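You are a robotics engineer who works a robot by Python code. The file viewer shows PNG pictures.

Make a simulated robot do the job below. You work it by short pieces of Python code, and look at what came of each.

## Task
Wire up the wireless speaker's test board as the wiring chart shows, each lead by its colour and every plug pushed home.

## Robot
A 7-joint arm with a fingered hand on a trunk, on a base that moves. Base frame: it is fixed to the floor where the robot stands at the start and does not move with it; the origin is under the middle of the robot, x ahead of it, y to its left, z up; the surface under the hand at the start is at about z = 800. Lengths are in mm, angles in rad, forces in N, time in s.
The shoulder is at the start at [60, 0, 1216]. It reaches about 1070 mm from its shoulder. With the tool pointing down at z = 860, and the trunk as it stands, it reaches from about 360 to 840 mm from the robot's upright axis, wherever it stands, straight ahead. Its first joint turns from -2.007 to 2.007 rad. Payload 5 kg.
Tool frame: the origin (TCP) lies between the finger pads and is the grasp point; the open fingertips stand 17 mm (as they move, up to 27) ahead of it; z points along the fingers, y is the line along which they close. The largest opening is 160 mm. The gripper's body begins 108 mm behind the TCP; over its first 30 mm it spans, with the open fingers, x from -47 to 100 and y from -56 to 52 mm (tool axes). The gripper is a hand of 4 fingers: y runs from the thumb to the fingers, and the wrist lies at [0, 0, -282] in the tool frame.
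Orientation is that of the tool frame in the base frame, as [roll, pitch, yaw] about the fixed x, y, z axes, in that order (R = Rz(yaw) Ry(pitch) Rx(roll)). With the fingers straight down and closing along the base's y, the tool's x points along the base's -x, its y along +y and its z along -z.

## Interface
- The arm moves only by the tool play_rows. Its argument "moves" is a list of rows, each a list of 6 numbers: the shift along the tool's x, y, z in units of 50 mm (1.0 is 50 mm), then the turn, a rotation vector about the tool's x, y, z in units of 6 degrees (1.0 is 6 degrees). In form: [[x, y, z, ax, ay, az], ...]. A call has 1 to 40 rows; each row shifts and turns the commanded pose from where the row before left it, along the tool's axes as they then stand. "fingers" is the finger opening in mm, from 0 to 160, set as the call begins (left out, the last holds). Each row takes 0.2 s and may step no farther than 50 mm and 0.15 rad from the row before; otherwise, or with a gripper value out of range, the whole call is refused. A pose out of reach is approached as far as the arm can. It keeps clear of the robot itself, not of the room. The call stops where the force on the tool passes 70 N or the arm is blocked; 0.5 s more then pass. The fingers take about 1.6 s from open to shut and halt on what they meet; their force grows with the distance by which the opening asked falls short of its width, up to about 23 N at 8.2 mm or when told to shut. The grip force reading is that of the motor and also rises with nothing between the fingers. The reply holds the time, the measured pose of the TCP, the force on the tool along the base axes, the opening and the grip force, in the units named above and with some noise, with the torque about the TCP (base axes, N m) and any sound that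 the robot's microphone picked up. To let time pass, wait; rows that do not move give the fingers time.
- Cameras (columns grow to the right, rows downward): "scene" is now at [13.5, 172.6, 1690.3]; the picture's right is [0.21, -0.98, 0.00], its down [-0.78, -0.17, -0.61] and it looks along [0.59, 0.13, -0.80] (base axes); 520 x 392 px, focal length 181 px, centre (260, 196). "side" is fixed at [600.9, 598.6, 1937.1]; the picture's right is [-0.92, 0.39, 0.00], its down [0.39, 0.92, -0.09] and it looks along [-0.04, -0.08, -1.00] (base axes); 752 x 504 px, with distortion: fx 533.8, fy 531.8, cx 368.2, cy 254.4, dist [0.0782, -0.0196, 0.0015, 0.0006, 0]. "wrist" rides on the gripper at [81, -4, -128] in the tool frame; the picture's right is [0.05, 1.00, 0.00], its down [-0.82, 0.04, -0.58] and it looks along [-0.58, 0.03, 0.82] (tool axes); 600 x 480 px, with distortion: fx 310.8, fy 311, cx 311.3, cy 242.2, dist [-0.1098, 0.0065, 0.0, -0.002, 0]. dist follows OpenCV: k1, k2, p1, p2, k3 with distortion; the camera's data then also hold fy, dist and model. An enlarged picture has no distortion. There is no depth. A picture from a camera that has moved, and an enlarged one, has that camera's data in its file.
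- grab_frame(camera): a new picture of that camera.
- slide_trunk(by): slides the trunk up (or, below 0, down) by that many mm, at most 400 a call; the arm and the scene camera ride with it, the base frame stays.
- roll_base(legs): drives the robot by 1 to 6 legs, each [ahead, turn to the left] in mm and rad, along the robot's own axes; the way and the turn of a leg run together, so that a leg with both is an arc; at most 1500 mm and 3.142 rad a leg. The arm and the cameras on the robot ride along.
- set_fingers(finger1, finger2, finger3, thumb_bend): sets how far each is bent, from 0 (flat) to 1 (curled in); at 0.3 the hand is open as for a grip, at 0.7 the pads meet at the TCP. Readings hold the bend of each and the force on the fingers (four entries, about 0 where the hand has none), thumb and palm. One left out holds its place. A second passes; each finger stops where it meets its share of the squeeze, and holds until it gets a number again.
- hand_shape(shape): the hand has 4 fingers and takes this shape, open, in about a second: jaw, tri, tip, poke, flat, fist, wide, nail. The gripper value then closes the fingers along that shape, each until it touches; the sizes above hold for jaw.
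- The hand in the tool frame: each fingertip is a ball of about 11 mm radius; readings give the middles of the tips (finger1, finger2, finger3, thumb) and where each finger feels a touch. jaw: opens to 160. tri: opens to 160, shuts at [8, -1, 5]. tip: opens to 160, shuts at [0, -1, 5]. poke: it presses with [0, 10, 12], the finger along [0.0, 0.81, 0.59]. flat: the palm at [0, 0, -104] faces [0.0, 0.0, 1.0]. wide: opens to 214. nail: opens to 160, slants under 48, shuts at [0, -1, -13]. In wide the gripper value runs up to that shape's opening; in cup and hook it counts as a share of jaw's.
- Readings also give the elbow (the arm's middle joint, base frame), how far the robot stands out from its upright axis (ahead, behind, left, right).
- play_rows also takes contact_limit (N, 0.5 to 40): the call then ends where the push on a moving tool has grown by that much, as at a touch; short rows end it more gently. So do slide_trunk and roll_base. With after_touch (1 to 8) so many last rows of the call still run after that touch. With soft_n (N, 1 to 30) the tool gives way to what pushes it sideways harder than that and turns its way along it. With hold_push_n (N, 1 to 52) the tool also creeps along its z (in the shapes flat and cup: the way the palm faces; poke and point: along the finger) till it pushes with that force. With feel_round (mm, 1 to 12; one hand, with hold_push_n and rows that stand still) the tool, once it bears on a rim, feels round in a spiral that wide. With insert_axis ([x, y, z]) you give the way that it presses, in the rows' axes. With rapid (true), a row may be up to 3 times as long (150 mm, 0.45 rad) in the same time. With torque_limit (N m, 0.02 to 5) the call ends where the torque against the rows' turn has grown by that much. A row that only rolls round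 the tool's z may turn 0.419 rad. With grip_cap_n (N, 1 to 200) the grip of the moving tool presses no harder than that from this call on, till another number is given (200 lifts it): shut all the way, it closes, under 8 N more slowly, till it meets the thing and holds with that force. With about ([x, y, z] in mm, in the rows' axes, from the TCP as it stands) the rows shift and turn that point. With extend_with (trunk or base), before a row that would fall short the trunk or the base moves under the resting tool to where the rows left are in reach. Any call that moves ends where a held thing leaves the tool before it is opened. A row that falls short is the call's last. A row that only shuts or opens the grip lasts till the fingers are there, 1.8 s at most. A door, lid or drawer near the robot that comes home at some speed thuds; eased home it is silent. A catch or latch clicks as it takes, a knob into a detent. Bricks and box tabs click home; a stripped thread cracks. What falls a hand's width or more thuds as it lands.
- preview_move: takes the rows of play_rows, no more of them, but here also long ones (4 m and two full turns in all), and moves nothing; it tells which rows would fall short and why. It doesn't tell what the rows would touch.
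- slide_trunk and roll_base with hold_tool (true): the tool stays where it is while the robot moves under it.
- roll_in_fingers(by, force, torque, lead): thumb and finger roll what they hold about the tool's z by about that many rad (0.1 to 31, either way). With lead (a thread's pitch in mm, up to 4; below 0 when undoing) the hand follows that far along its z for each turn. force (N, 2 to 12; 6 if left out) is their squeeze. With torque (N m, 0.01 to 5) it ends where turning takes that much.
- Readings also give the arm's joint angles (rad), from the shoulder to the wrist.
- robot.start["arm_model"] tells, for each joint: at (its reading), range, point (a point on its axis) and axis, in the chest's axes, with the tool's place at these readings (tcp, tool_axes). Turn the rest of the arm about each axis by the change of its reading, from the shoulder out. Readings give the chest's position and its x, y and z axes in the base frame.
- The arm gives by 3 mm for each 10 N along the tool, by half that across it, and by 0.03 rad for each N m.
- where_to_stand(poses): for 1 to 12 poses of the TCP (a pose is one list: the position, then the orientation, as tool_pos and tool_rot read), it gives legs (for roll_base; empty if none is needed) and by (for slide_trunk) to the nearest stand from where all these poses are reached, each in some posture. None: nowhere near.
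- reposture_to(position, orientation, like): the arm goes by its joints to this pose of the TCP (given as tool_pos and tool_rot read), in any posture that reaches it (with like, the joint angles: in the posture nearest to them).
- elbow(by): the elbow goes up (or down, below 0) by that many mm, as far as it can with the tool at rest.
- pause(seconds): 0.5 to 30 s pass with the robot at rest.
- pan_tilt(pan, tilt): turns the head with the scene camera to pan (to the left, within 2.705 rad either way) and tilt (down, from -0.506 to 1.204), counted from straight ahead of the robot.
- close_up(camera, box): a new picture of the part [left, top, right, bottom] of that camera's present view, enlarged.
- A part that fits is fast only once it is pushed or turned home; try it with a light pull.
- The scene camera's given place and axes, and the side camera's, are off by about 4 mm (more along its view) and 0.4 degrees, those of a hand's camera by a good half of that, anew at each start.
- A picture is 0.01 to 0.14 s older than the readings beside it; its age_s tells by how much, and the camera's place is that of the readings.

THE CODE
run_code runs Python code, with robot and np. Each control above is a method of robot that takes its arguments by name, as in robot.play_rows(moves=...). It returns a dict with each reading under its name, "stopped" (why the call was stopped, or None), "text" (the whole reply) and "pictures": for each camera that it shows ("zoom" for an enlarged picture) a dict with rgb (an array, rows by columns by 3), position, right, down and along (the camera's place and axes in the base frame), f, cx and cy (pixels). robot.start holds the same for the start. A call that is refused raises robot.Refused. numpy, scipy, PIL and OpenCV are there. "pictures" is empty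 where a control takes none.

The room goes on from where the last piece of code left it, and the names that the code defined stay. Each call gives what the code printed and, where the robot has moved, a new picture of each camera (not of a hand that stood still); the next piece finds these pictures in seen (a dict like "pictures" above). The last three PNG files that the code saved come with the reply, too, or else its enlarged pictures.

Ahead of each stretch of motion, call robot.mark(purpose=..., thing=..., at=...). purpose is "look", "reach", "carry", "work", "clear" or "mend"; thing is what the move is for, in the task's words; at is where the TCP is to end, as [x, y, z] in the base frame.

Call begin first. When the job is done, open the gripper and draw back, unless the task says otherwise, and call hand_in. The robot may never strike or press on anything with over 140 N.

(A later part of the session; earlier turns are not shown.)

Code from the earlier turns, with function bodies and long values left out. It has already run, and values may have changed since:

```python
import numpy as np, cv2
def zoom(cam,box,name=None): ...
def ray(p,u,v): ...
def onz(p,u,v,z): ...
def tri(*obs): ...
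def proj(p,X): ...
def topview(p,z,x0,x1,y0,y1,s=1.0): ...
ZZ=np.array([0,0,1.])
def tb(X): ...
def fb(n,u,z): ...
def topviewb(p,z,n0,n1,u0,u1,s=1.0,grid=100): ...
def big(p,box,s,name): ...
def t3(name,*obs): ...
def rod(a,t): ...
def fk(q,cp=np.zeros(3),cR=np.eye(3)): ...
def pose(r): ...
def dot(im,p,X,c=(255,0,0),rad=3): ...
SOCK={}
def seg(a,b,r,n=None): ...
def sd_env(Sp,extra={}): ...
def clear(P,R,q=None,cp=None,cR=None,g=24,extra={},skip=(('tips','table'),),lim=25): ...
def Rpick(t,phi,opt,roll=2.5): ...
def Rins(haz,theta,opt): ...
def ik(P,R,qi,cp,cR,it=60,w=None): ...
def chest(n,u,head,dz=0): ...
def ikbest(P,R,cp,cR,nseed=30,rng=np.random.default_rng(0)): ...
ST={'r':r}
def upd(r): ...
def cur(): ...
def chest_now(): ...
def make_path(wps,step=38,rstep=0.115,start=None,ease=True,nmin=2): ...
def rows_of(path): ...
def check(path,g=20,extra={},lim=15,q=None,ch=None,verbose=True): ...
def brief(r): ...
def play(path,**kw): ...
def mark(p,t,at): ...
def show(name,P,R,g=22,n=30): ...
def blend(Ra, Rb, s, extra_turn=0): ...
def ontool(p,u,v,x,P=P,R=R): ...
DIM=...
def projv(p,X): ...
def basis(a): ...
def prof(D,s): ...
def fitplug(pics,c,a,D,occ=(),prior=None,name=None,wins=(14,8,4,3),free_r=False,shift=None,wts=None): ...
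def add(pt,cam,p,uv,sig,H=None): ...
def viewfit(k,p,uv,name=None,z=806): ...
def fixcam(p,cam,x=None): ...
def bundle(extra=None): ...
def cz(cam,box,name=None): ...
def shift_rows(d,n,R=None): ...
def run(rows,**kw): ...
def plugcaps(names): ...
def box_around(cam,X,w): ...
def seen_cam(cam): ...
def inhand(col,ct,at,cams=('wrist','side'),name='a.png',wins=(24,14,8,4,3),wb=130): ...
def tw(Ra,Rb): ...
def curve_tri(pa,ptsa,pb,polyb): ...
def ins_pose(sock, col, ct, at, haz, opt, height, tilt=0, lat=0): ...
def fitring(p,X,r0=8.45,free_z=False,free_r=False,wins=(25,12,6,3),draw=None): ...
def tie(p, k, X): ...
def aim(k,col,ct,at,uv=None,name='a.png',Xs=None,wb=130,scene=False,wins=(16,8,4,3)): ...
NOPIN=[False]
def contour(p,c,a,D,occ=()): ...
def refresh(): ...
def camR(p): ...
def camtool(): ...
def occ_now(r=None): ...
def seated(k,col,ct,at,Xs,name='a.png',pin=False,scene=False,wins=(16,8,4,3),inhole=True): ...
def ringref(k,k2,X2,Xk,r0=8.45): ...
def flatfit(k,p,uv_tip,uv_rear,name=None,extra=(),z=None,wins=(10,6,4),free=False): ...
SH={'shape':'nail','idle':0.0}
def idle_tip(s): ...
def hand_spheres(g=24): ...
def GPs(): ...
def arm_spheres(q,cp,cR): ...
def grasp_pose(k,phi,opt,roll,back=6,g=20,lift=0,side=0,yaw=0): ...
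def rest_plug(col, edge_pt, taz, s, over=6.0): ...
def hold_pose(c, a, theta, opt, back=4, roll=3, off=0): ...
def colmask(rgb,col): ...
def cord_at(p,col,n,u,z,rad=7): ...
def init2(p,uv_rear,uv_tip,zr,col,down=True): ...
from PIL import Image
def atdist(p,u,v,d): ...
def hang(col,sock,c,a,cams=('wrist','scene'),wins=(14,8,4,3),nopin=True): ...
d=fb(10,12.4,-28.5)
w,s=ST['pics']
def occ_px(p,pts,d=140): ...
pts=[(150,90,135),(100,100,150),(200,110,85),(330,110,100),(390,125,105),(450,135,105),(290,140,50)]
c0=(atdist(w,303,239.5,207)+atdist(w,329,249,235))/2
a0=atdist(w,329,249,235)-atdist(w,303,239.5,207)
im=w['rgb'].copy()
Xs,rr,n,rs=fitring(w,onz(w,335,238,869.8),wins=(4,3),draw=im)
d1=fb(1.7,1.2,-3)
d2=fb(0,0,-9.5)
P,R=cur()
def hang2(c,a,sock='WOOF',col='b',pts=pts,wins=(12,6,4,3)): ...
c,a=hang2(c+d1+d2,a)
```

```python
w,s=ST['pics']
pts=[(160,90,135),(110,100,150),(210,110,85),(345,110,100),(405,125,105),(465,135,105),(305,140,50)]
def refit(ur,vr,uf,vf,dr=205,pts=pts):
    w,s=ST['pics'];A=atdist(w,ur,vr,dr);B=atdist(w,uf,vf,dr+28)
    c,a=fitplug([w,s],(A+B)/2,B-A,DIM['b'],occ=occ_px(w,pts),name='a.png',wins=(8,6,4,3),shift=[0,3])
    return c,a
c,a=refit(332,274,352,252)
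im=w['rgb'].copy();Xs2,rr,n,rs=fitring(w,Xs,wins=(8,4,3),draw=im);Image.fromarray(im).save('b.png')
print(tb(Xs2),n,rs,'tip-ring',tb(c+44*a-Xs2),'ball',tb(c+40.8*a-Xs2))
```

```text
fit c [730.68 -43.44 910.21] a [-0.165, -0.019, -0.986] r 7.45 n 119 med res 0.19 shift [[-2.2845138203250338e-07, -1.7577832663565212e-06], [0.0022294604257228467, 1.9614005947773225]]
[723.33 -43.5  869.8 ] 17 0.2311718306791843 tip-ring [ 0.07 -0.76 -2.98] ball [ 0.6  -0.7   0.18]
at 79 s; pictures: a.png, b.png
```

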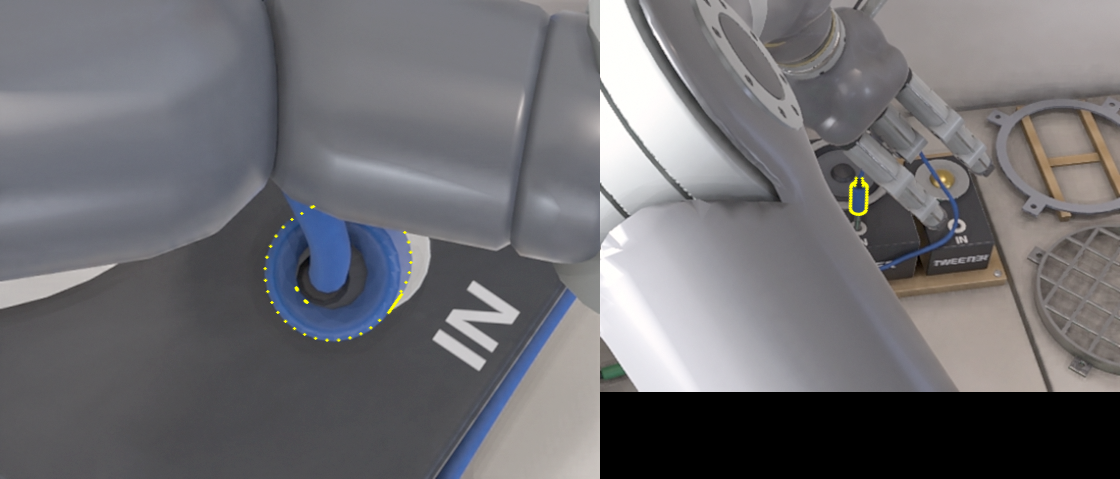

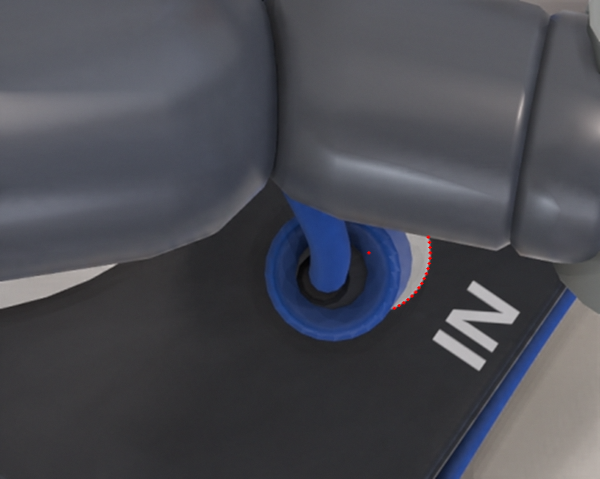

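```python
d=fb(-14,-3,-1)
P,R=cur();mark('carry','blue plug into WOOFER IN',P+d)
r=run(shift_rows(d,5)+[[0]*6]*2)
def snap(c):
    w=cz('wrist',[266,222,366,302]);s=cz('scene',box_around('scene',c,85));ST['pics']=[w,s]
    Image.fromarray(np.hstack([cv2.resize((255*(p['rgb']/255.)**0.6).astype(np.uint8),(int(p['rgb'].shape[1]*479/p['rgb'].shape[0]),479),interpolation=cv2.INTER_CUBIC) for p in (w,s)])).save('b.png')
snap(c)
```

```text
t 80.6 stop None | pos [741.79 -66.97 970.1 ] F [-0.67 -0.07  0.7 ] M [-0.02, 0.02, -0.01] gap 0.0 gf 15.6 [0.1, 0.1, 0.1, 0.1, 0.0, 0.0]
  tips [[30.4, 93.6, 4.3], [0.1, 7.2, -11.0], [-30.3, 95.1, 6.0], [-0.7, -10.3, -13.1]] q [-1.007, 0.963, -0.775, 1.557, 0.009, 0.663, 2.484] chest z 1216.3
   ['mean force: [0.18, 0.34, -0.11]', "joints allow a turn about the tool's z of: [1.396, -6.109]"]
at 81 s; pictures: scene, wrist, side, b.png
```

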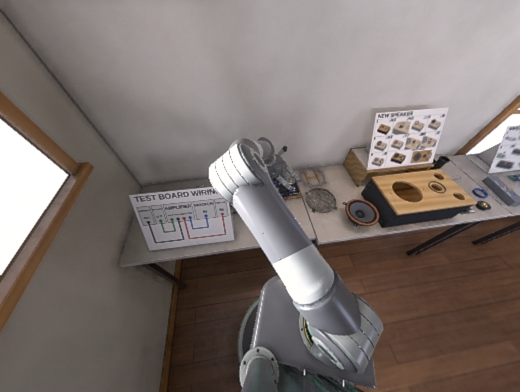

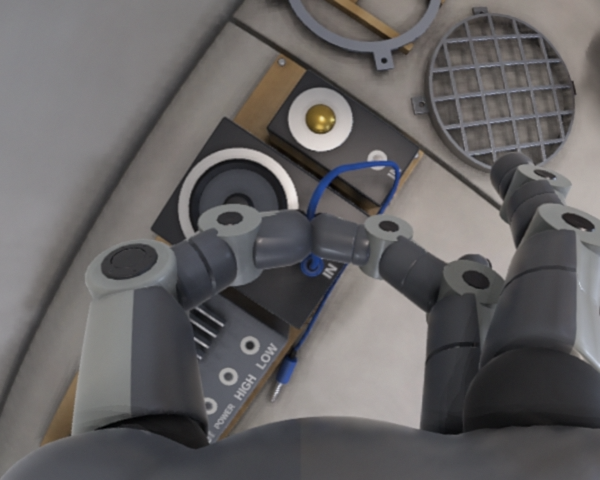

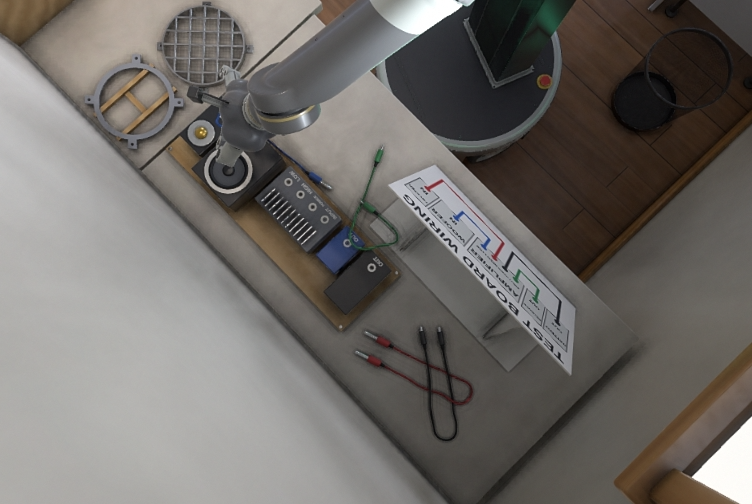

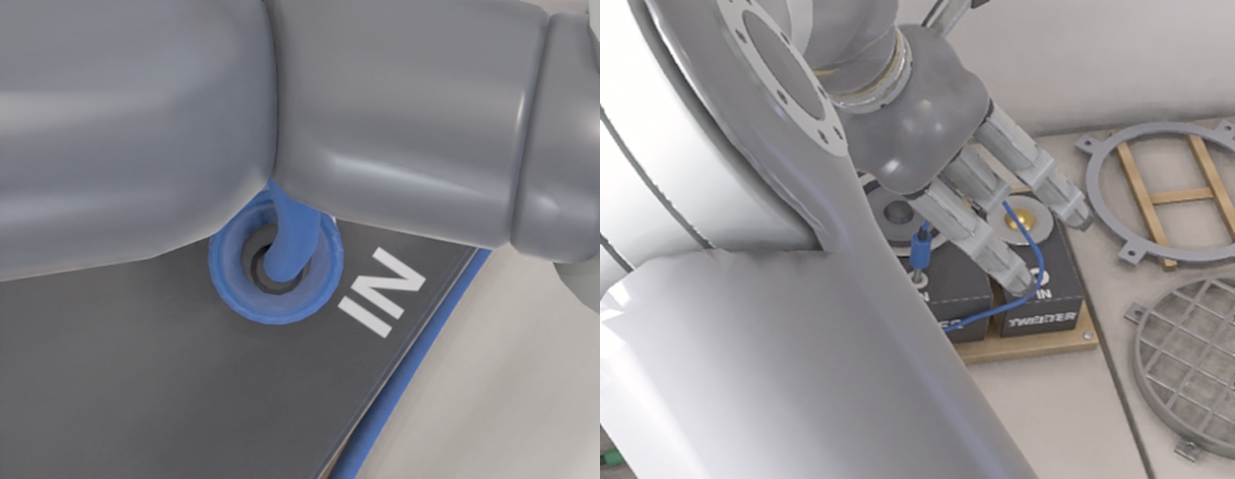

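```python
c,a=refit(276,257,280,240)
print('tip-ring',tb(c+44*a-Xs2),'ball',tb(c+40.8*a-Xs2))
s=cz('scene',box_around('scene',c,50));big_=cv2.resize((255*(s['rgb']/255.)**0.6).astype(np.uint8),None,fx=2,fy=2,interpolation=cv2.INTER_CUBIC);Image.fromarray(big_).save('b.png')
```

```text
fit c [723.59 -43.64 899.45] a [-0.089, 0.037, -0.995] r 7.44 n 128 med res 0.20 shift [[4.0464883203783824e-06, 6.842482521961056e-06], [1.2209405814035375, -5.035872274309775]]
tip-ring [ -3.66   1.51 -14.14] ball [ -3.38   1.39 -10.96]
at 81 s; pictures: a.png, b.png
```

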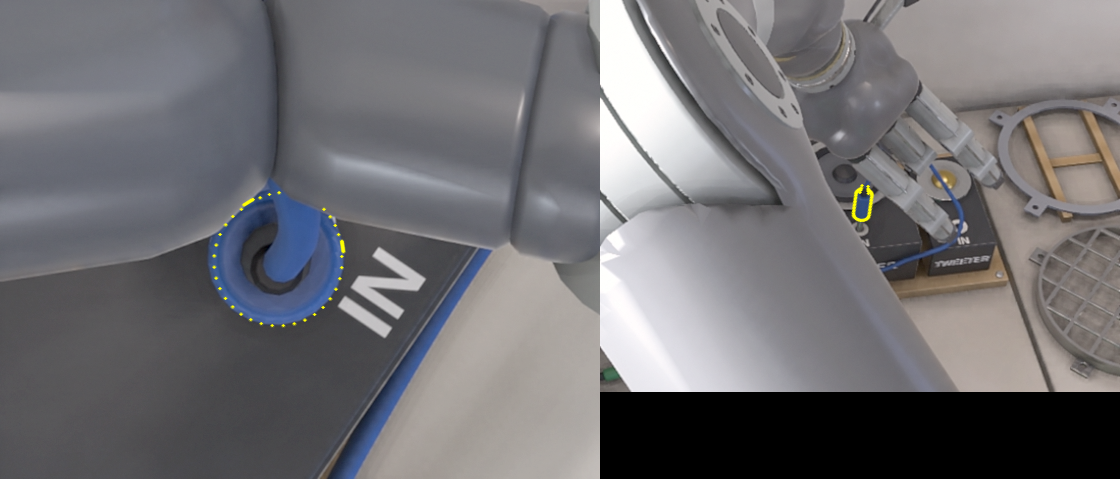

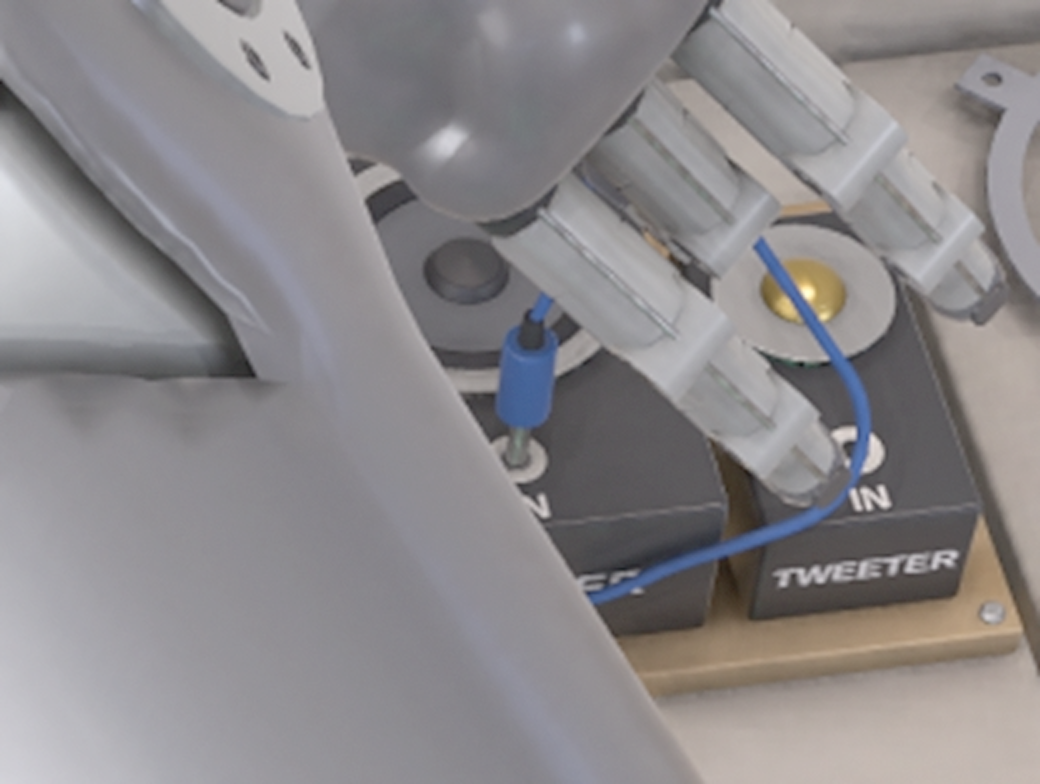

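```python
d=fb(-1.5,0.5,-9)
P,R=cur();mark('carry','blue plug into WOOFER IN',P+d)
r=run(shift_rows(d,4)+[[0]*6]*2)
snap(c)
s=cz('scene',box_around('scene',c,50));big_=cv2.resize((255*(s['rgb']/255.)**0.6).astype(np.uint8),None,fx=2,fy=2,interpolation=cv2.INTER_CUBIC);Image.fromarray(big_).save('a.png')
```

```text
t 81.9 stop None | pos [739.39 -67.67 961.2 ] F [0.22 0.02 1.2 ] M [0.0, 0.03, 0.01] gap 0.0 gf 16.0 [0.0, 0.1, 0.0, 0.0, 0.0, 0.0]
  tips [[30.4, 93.6, 4.3], [0.1, 7.2, -11.0], [-30.3, 95.1, 6.0], [-0.7, -10.3, -13.1]] q [-1.007, 0.977, -0.77, 1.56, 0.017, 0.648, 2.491] chest z 1216.3
   ['mean force: [0.16, -0.47, 1.02]', "joints allow a turn about the tool's z of: [1.396, -6.109]"]
at 82 s; pictures: scene, wrist, side, b.png, a.png
```

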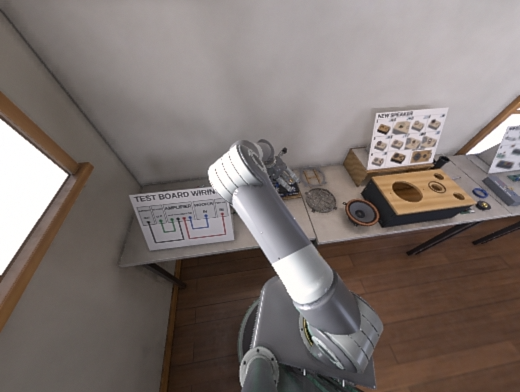

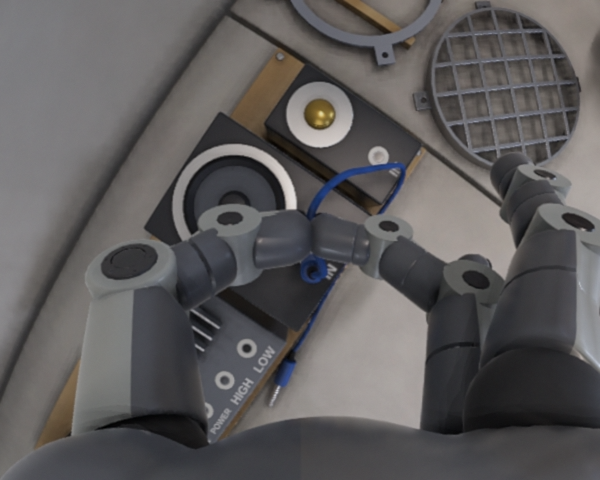

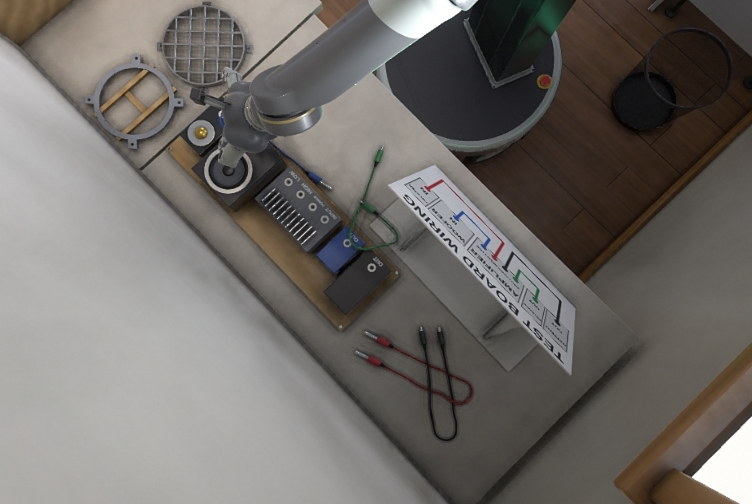

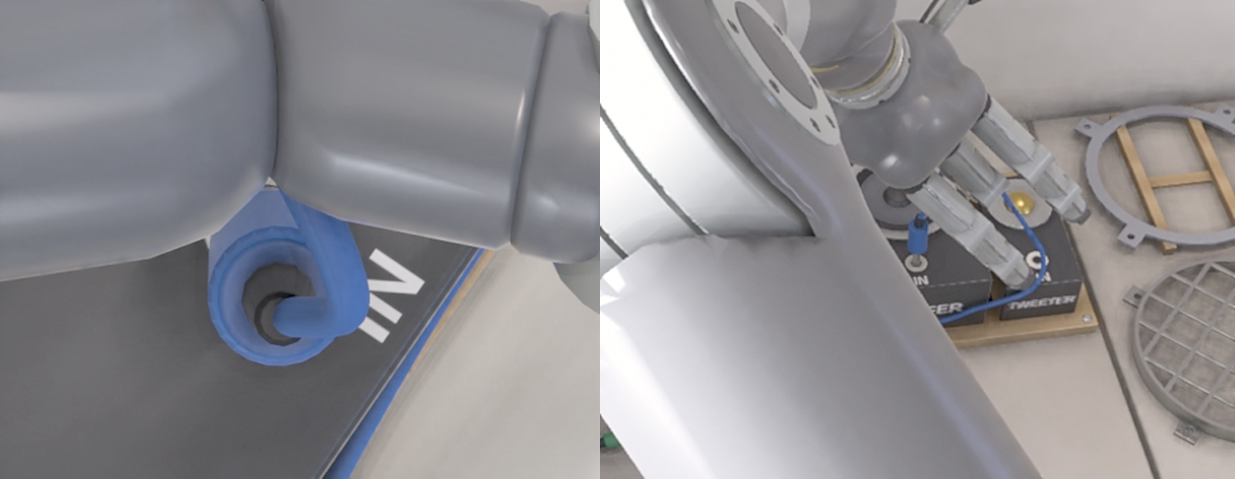

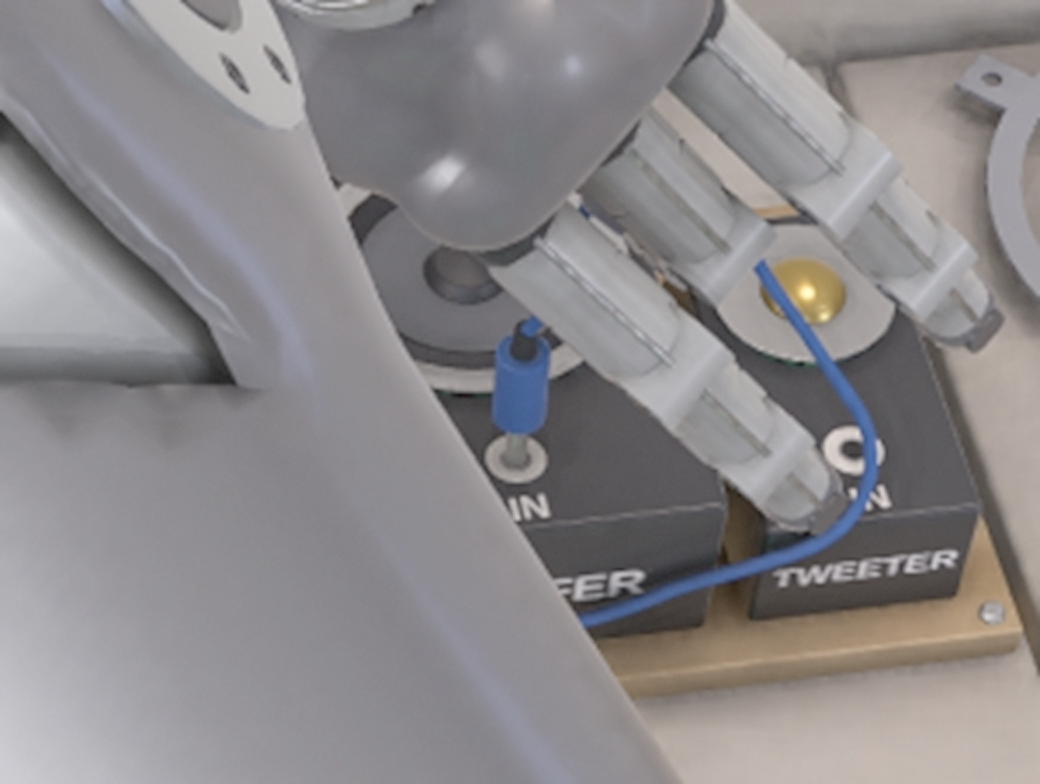

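```python
c,a=refit(277,296,266,246,dr=197,pts=pts+[(345,270,30),(330,230,28),(335,315,28),(310,320,22)])
w,s=ST['pics']
print('tip-ring',tb(c+44*a-Xs2),'ball',tb(c+40.8*a-Xs2),'tilt',np.degrees(np.arccos(-a[2])))
s2=cz('scene',box_around('scene',c,50));im=s2['rgb'].copy();Xr,rr,n,rs=fitring(s2,SOCK['WOOF'],draw=im);print(tb(Xr),n,rs)
NOPIN[0]=False
cc,aa=fitplug([s2],c,a,DIM['b'],name='b.png',wins=(8,5,3),prior=lambda c_,a_:np.r_[(tb(c_-c))[0]*1,(a_-a)*10]);print(tb(cc+44*aa-Xr))
```

```text
fit c [722.67 -41.88 905.2 ] a [0.034, -0.038, -0.999] r 7.45 n 106 med res 0.16 shift [[-1.2687919991535922e-06, 5.8797807587632e-07], [0.7792329342886044, -0.056931242326559314]]
tip-ring [ 0.82 -0.07 -8.54] ball [ 0.72  0.05 -5.35] tilt 2.9290779567982512
[724.07 -44.52 869.8 ] 58 0.23794540991513707
fit c [722.67 -42.74 904.53] a [0.037, -0.033, -0.999] r 7.45 n 86 med res 0.15 shift 
[ 0.25  0.32 -9.22]
at 82 s; pictures: a.png, b.png
```

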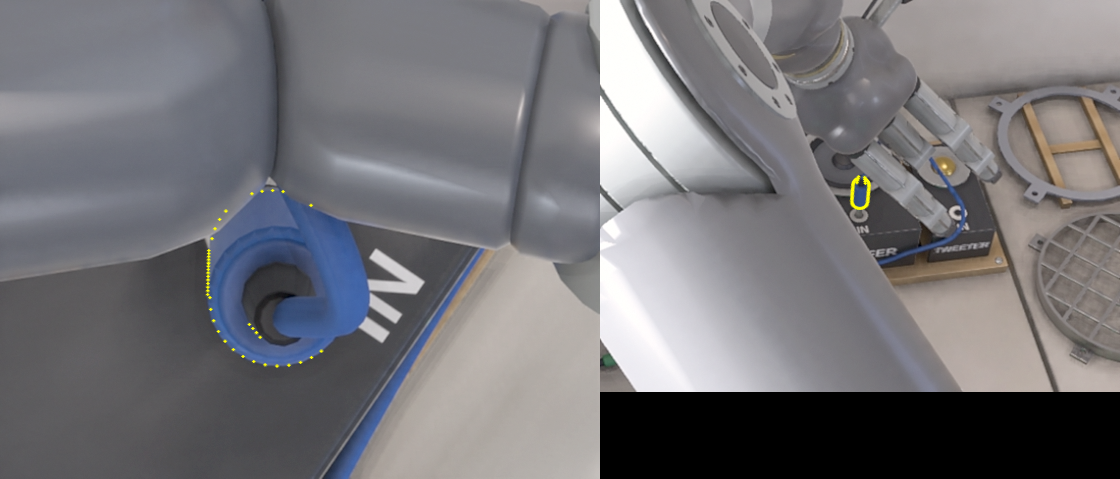

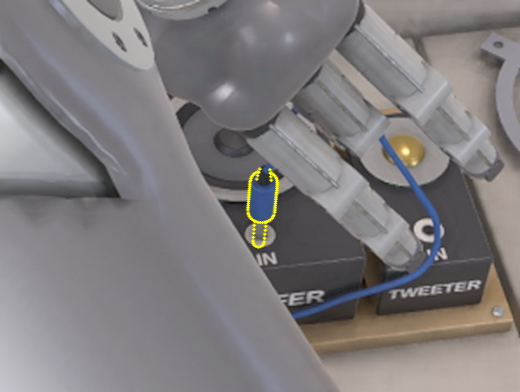

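```python
P,R=cur();mark('reach','blue plug in WOOFER IN',SOCK['WOOF']+[0,0,46])
r=upd(robot.hand_shape(shape='tip'));brief(r);SH['shape']='tip'
print(SH,GPs())
snap(c)
```

```text
t 82.8 stop None | pos [739.34 -67.54 960.9 ] F [-0.54  0.84 -0.6 ] M [-0.01, 0.02, 0.01] gap 158.1 gf 0.0 [0.0, 0.0, 0.0, 0.0, 0.1, 0.1]
  tips [[29.7, 123.4, -13.8], [0.2, 83.4, 8.6], [-29.9, 120.7, -11.5], [-0.6, -84.4, 6.1]] q [-1.007, 0.977, -0.77, 1.56, 0.017, 0.648, 2.492] chest z 1216.3
{'shape': 'tip', 'idle': 0} [ 0.  -0.7  5. ]
at 83 s; pictures: scene, wrist, side, b.png
```

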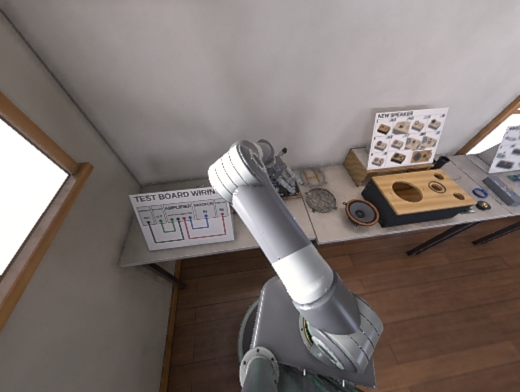

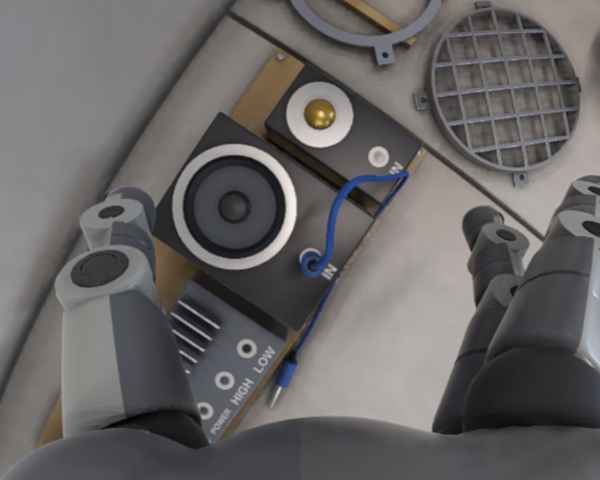

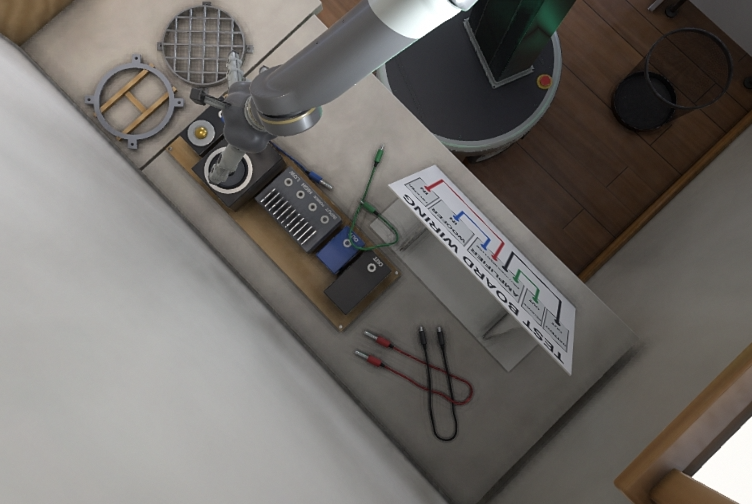

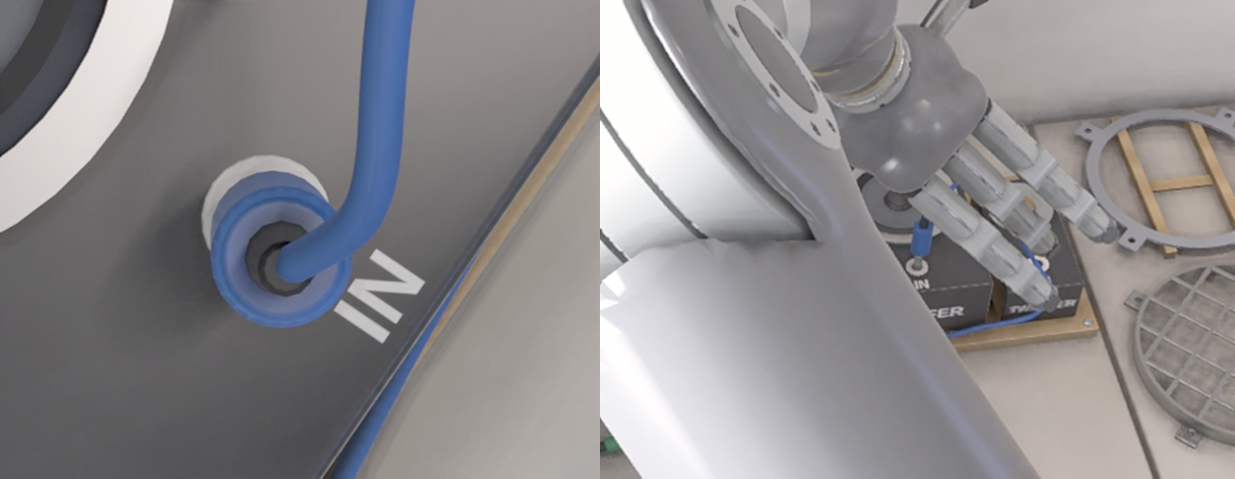

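```python
w,s=ST['pics']
NOPIN[0]=True
A=atdist(w,282,257,197);B=atdist(w,272,232,225)
c,a=fitplug([w,s],(A+B)/2,B-A,DIM['b'],occ=occ_px(w,[(360,210,30),(330,245,25),(380,150,28)]),name='a.png',wins=(8,6,4,3),shift=[0,3])
Xs,rr,n,rs=fitring(w,SOCK['WOOF']);print(tb(Xs),n,'tip',tb(c+44*a-Xs))
P,R=cur();Pc,Rc=camtool();print('cam tool',tb(Pc),tb(P))
R1=Rins(122,28,'M')
G=SOCK['WOOF']+[0,0,21+20.5]
P1=G-R1@GPs()
path=make_path([(P1,R1)],step=20)
q=check(path,g=34)
print(clear(P1-[0,0,21],R1,g=14.9))
print(tb(P1))
```

```text
fit c [724.37 -44.58 904.97] a [0.001, 0.021, -1.0] r 7.45 n 129 med res 0.19 shift [[-6.162844796787709e-07, 1.3707774967927101e-06], [0.9841440726154435, -0.2586198392331785]]
[723.9  -43.22 869.8 ] 31 tip [ 0.5  -0.45 -8.82]
cam tool [740.41 -64.76 960.17] [739.34 -67.54 960.9 ]
rows 5 q end [-0.99  1.01 -0.7   1.58  0.06  0.62  2.5 ] 
 near: []
[(-1.1, 'tips', 'cone'), (4.0, 'tips', 'woof'), (8.6, 'dist', 'cone'), (12.4, 'dist', 'woof'), (17.0, 'knuck', 'cone'), (20.1, 'pinch', 'cone'), (22.3, 'knuck', 'woof'), (24.2, 'pinch', 'woof')]
[722.75 -42.98 915.71]
at 85 s; pictures: a.png
```

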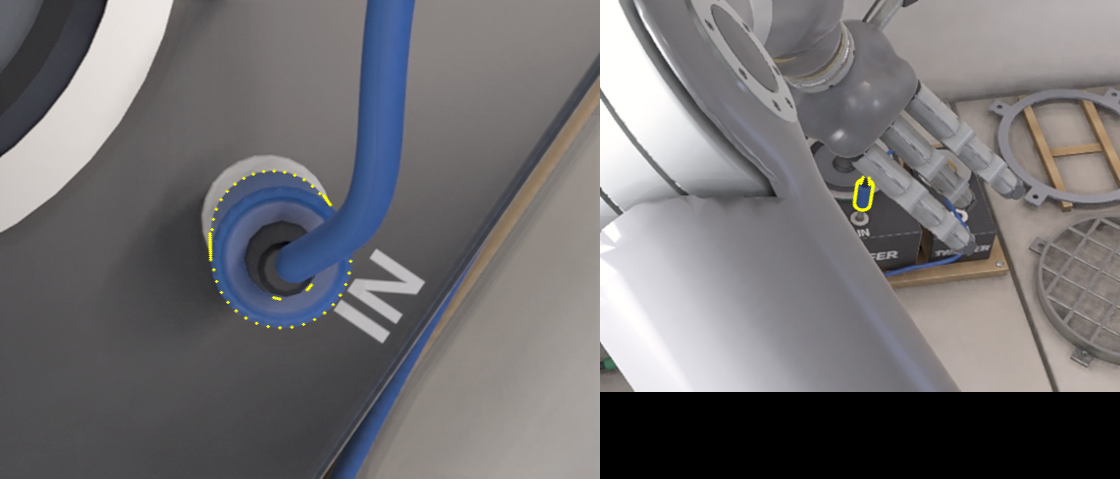

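```python
off=(P-Pc)*[1,1,0]   # reading minus camera-derived place
G=np.r_[c[:2],869.8+21+20.8]
P1=G-R1@GPs()+off*0.5
mark('reach','blue plug in WOOFER IN',P1)
path=make_path([(P1,R1)],step=14)
r=play(path,fingers=34,grip_cap_n=200)
def look(X,wb=170,cams=('wrist','scene'),name='b.png',g=0.6):
    ps=[cz(k,box_around(k,X,{'wrist':wb,'scene':60,'side':110}[k])) for k in cams];ST['pics']=ps
    Image.fromarray(np.hstack([cv2.resize((255*(p['rgb']/255.)**g).astype(np.uint8),(int(p['rgb'].shape[1]*479/p['rgb'].shape[0]),479),interpolation=cv2.INTER_CUBIC) for p in ps])).save(name)
    return ps
ps=look(c)
```

```text
t 86.4 stop None | pos [722.98 -44.83 913.4 ] F [ 0.9  -0.45 -0.2 ] M [0.0, 0.0, 0.01] gap 76.3 gf 0.1 [0.0, 0.0, 0.0, 0.1, 0.0, 0.1]
  tips [[29.7, 123.4, -13.8], [-0.3, 39.4, 6.6], [-29.2, 124.2, -15.0], [-0.2, -57.3, 3.6]] q [-0.998, 1.012, -0.71, 1.578, 0.07, 0.616, 2.499] chest z 1216.3
   ["joints allow a turn about the tool's z of: [1.396, -6.283]"]
  err [ 0.98 -0.48 -2.61] [-0.42 -0.23 -0.15]
at 87 s; pictures: scene, wrist, side, b.png
```

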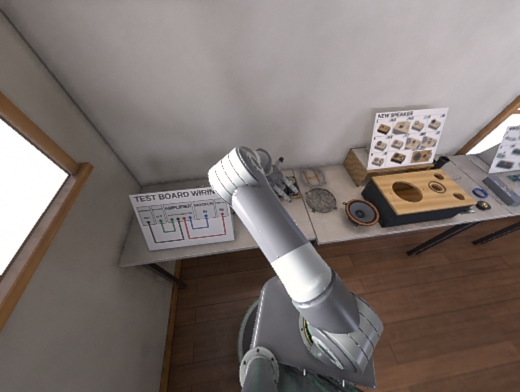

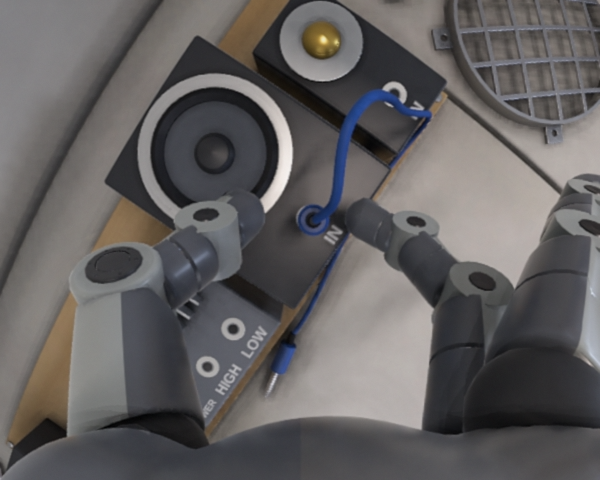

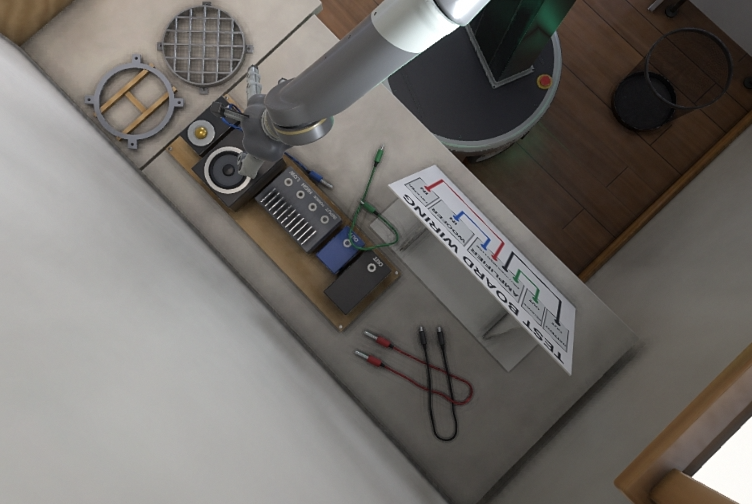

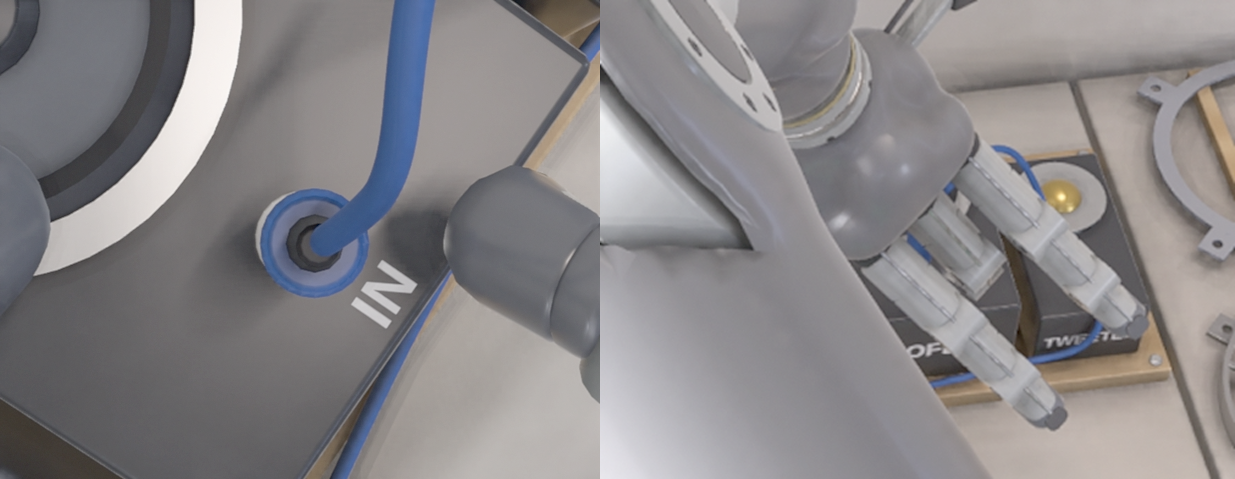

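```python
r=robot.grab_frame(camera='wrist');print(r['text'][:900])
w=cz('wrist',box_around('wrist',c,130))
uv=proj(w,c+[0,0,14]);print(uv)
c2,a2=fitplug([w],c,a,DIM['b'],occ=occ_px(w,[(390,200,40),(350,230,25),(410,120,40)],d=100),name='a.png',wins=(30,14,6,3),prior=lambda c_,a_:np.r_[(c_-c)[2]*0.5,(a_-a)*20])
Pc,Rc=camtool();print(tb(Pc),'plug in tool',Rc.T@(c2-Pc),Rc.T@a2)
G=c2-a2*6.8;print('grip pt in tool',Rc.T@(G-Pc))
```

```text
taken
[302.44 247.83]
fit c [723.32 -45.54 907.27] a [-0.005, 0.019, -1.0] r 7.45 n 30 med res 0.13 shift 
[722.27 -43.08 913.77] plug in tool [-0.76  0.39  6.98] [-0.49 -0.01  0.87]
grip pt in tool [2.58 0.45 1.05]
at 87 s; pictures: a.png
```

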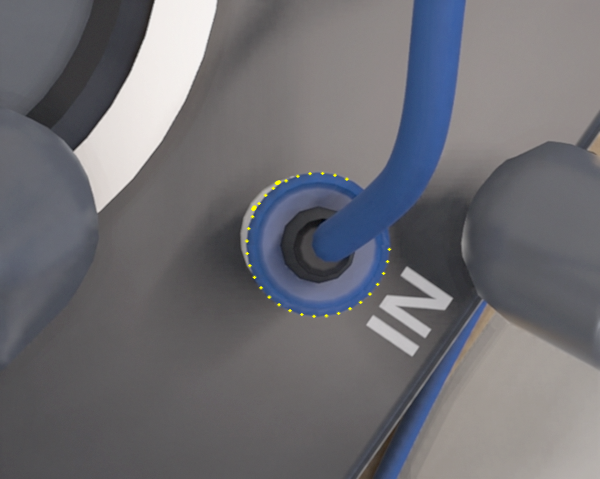

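```python
P,R=cur();d=R[:,1]*1.0+ZZ*3.2
mark('reach','blue plug in WOOFER IN',P+d)
r=run(shift_rows(d,3),fingers=21)
r=run([[0]*6]*3,fingers=0,grip_cap_n=18)
ps=look(c)
```

```text
t 88.2 stop None | pos [722.1  -44.61 917.8 ] F [-1.09  0.52 -0.4 ] M [-0.01, -0.01, -0.03] gap 19.6 gf 0.1 [0.0, 0.1, 0.0, 0.1, 0.2, 0.1]
  tips [[29.8, 118.5, -10.1], [0.3, 15.2, 5.4], [-29.9, 119.4, -10.6], [-0.3, -22.0, 2.7]] q [-1.002, 1.004, -0.714, 1.585, 0.066, 0.618, 2.496] chest z 1216.3
   ["joints allow a turn about the tool's z of: [1.396, -6.283]"]
t 90.0 stop None | pos [722.16 -44.74 917.7 ] F [-0.14  0.48  1.2 ] M [-0.01, 0.03, 0.0] gap 10.3 gf 18.4 [0.1, 16.5, 0.0, 0.1, 16.0, 0.1]
  tips [[30.5, 105.4, 0.2], [0.6, 15.3, 5.9], [-29.9, 105.2, -0.1], [0.4, -15.3, 2.7]] q [-1.002, 1.004, -0.714, 1.585, 0.066, 0.62, 2.496] chest z 1216.3
   ['mean force: [0.41, -0.08, 0.19]', 'touch: [-, [0.2, 6.4, 6.6], -, [0.4, -7.8, 3.8]]', "joints allow a turn about the tool's z of: [1.396, -6.283]"]
at 90 s; pictures: scene, wrist, side, b.png
```

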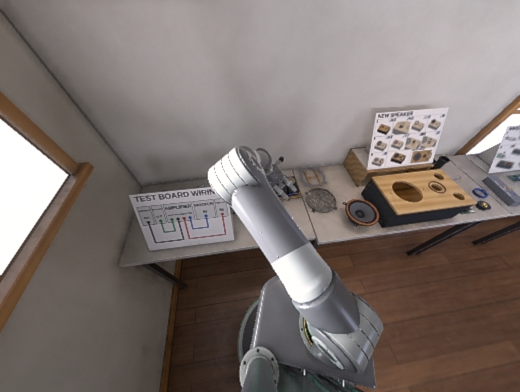

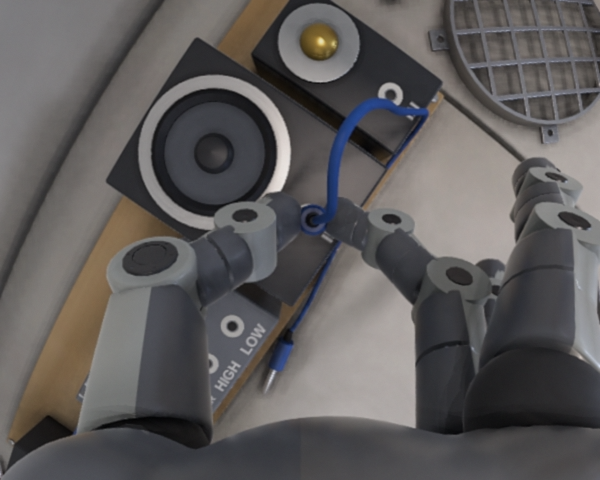

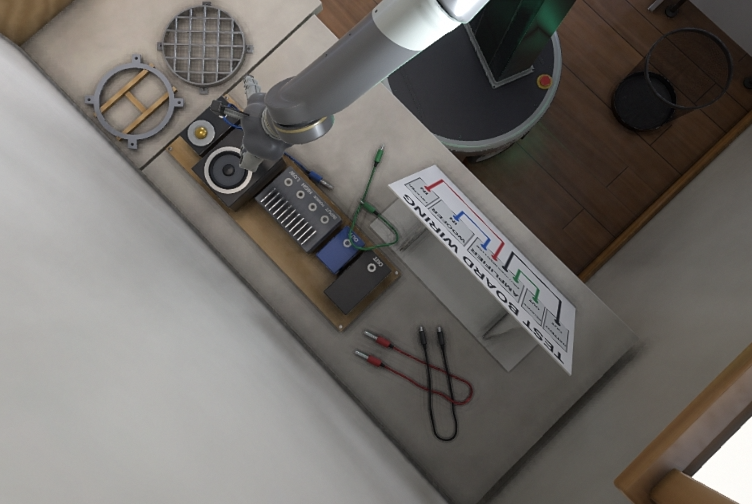

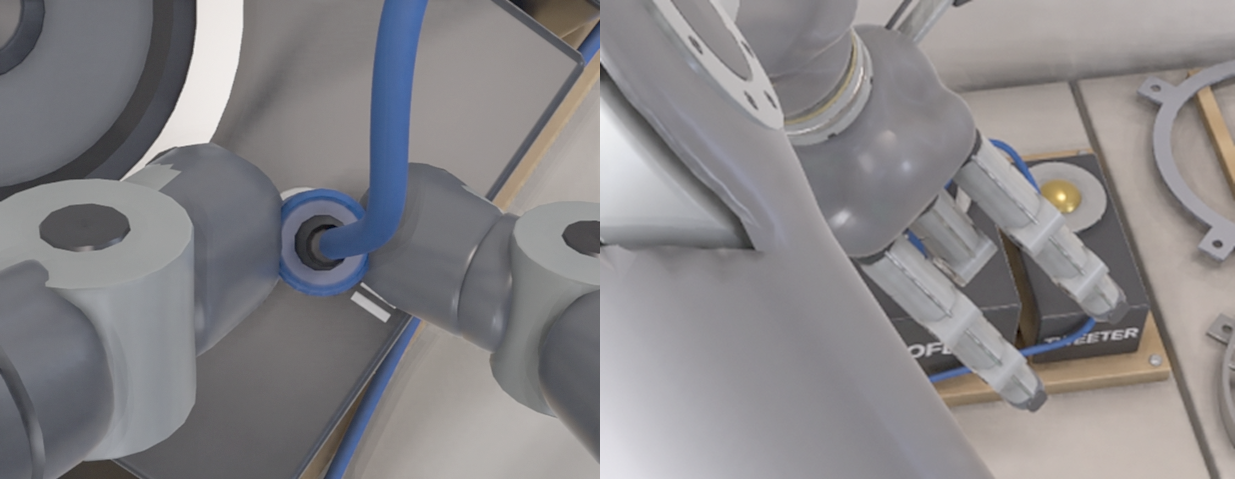

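```python
P,R=cur();mark('work','blue plug home in WOOFER IN',P-[0,0,22])
r=run(shift_rows([0,0,-12],4),contact_limit=14)
if not r['stopped']:
    r=run(shift_rows([0,0,-8],4),contact_limit=14)
ps=look(c)
```

```text
t 91.2 stop None | pos [720.88 -44.47 908.7 ] F [-0.5  -0.77  5.3 ] M [-0.07, 0.04, 0.02] gap 10.3 gf 17.8 [0.0, 17.3, 0.0, 0.0, 17.5, 0.0]
  tips [[30.1, 100.7, 3.0], [0.6, 15.3, 5.9], [-29.7, 96.2, 4.1], [0.4, -15.3, 2.7]] q [-1.0, 1.021, -0.71, 1.583, 0.079, 0.602, 2.505] chest z 1216.3
   ['touch: [-, [0.4, 7.3, 5.9], -, [0.3, -6.9, 3.6]]', "joints allow a turn about the tool's z of: [1.396, -6.283]"]
t 92.5 stop None | pos [722.29 -42.97 902.1 ] F [-0.01 -0.32  9.7 ] M [-0.07, -0.02, 0.01] gap 10.8 gf 18.0 [0.0, 18.7, 0.0, 0.0, 19.2, 0.0]
  tips [[30.1, 100.7, 3.0], [0.6, 15.3, 5.9], [-29.7, 96.2, 4.1], [0.4, -15.3, 2.7]] q [-0.99, 1.03, -0.7, 1.578, 0.086, 0.595, 2.499] chest z 1216.3
   ['touch: [-, [0.6, 7.1, 6.7], -, [0.5, -7.1, 1.9]]', "joints allow a turn about the tool's z of: [1.396, -6.283]"]
at 93 s; pictures: scene, wrist, side, b.png
```

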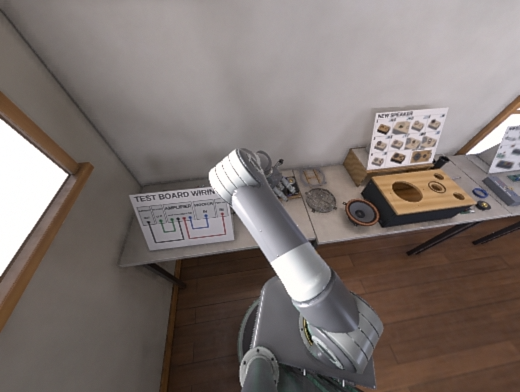

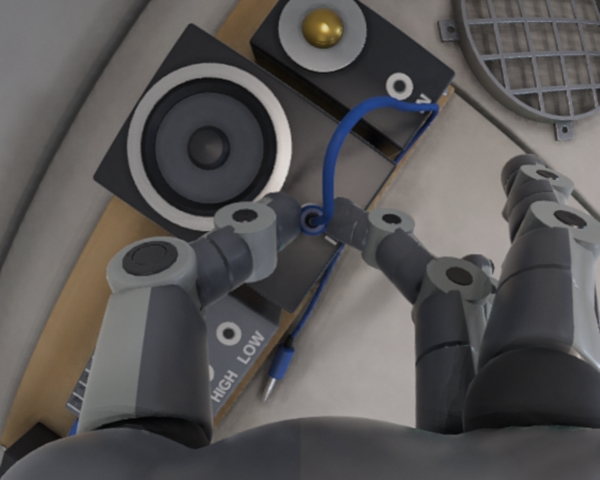

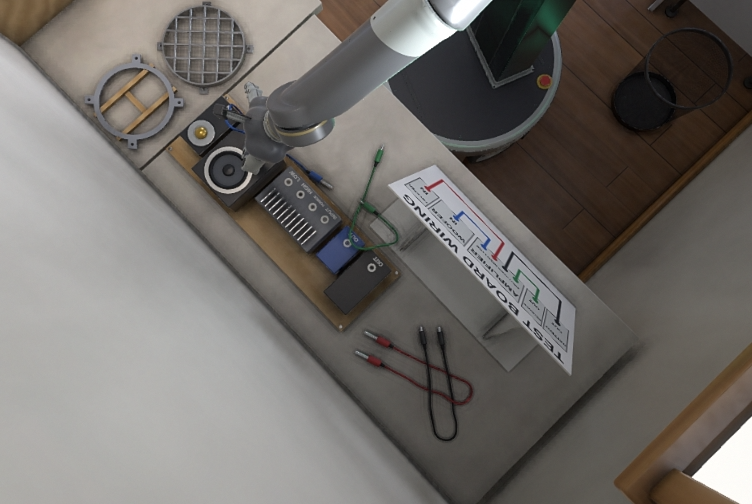

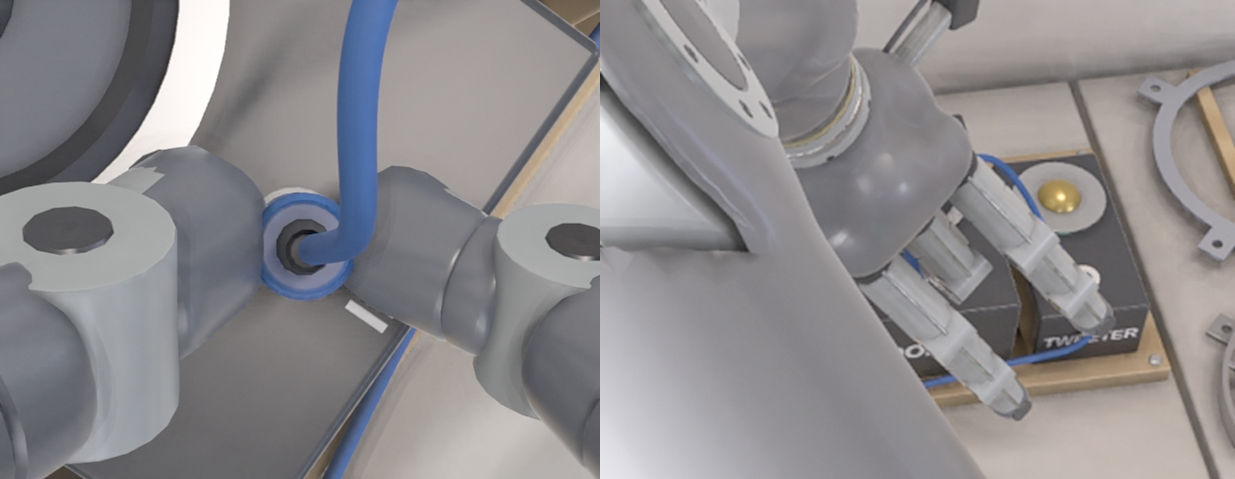

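```python
r=run(shift_rows([0,0,-9],6),contact_limit=12)
ps=look(c)
```

```text
t 94.0 stop None | pos [722.98 -43.98 895.1 ] F [-0.19 -0.78 11.1 ] M [-0.07, 0.02, 0.0] gap 10.8 gf 18.1 [0.0, 19.4, 0.1, 0.0, 18.4, 0.0]
  tips [[30.1, 100.7, 3.0], [0.6, 15.3, 5.9], [-29.7, 96.2, 4.1], [0.4, -15.3, 2.7]] q [-0.986, 1.044, -0.695, 1.571, 0.093, 0.588, 2.503] chest z 1217.0
   ['touch: [-, [-0.4, 8.2, 5.4], -, [-0.3, -7.4, 3.5]]', "joints allow a turn about the tool's z of: [1.396, -6.283]", 'heard: snap']
at 94 s; pictures: scene, wrist, side, b.png
```

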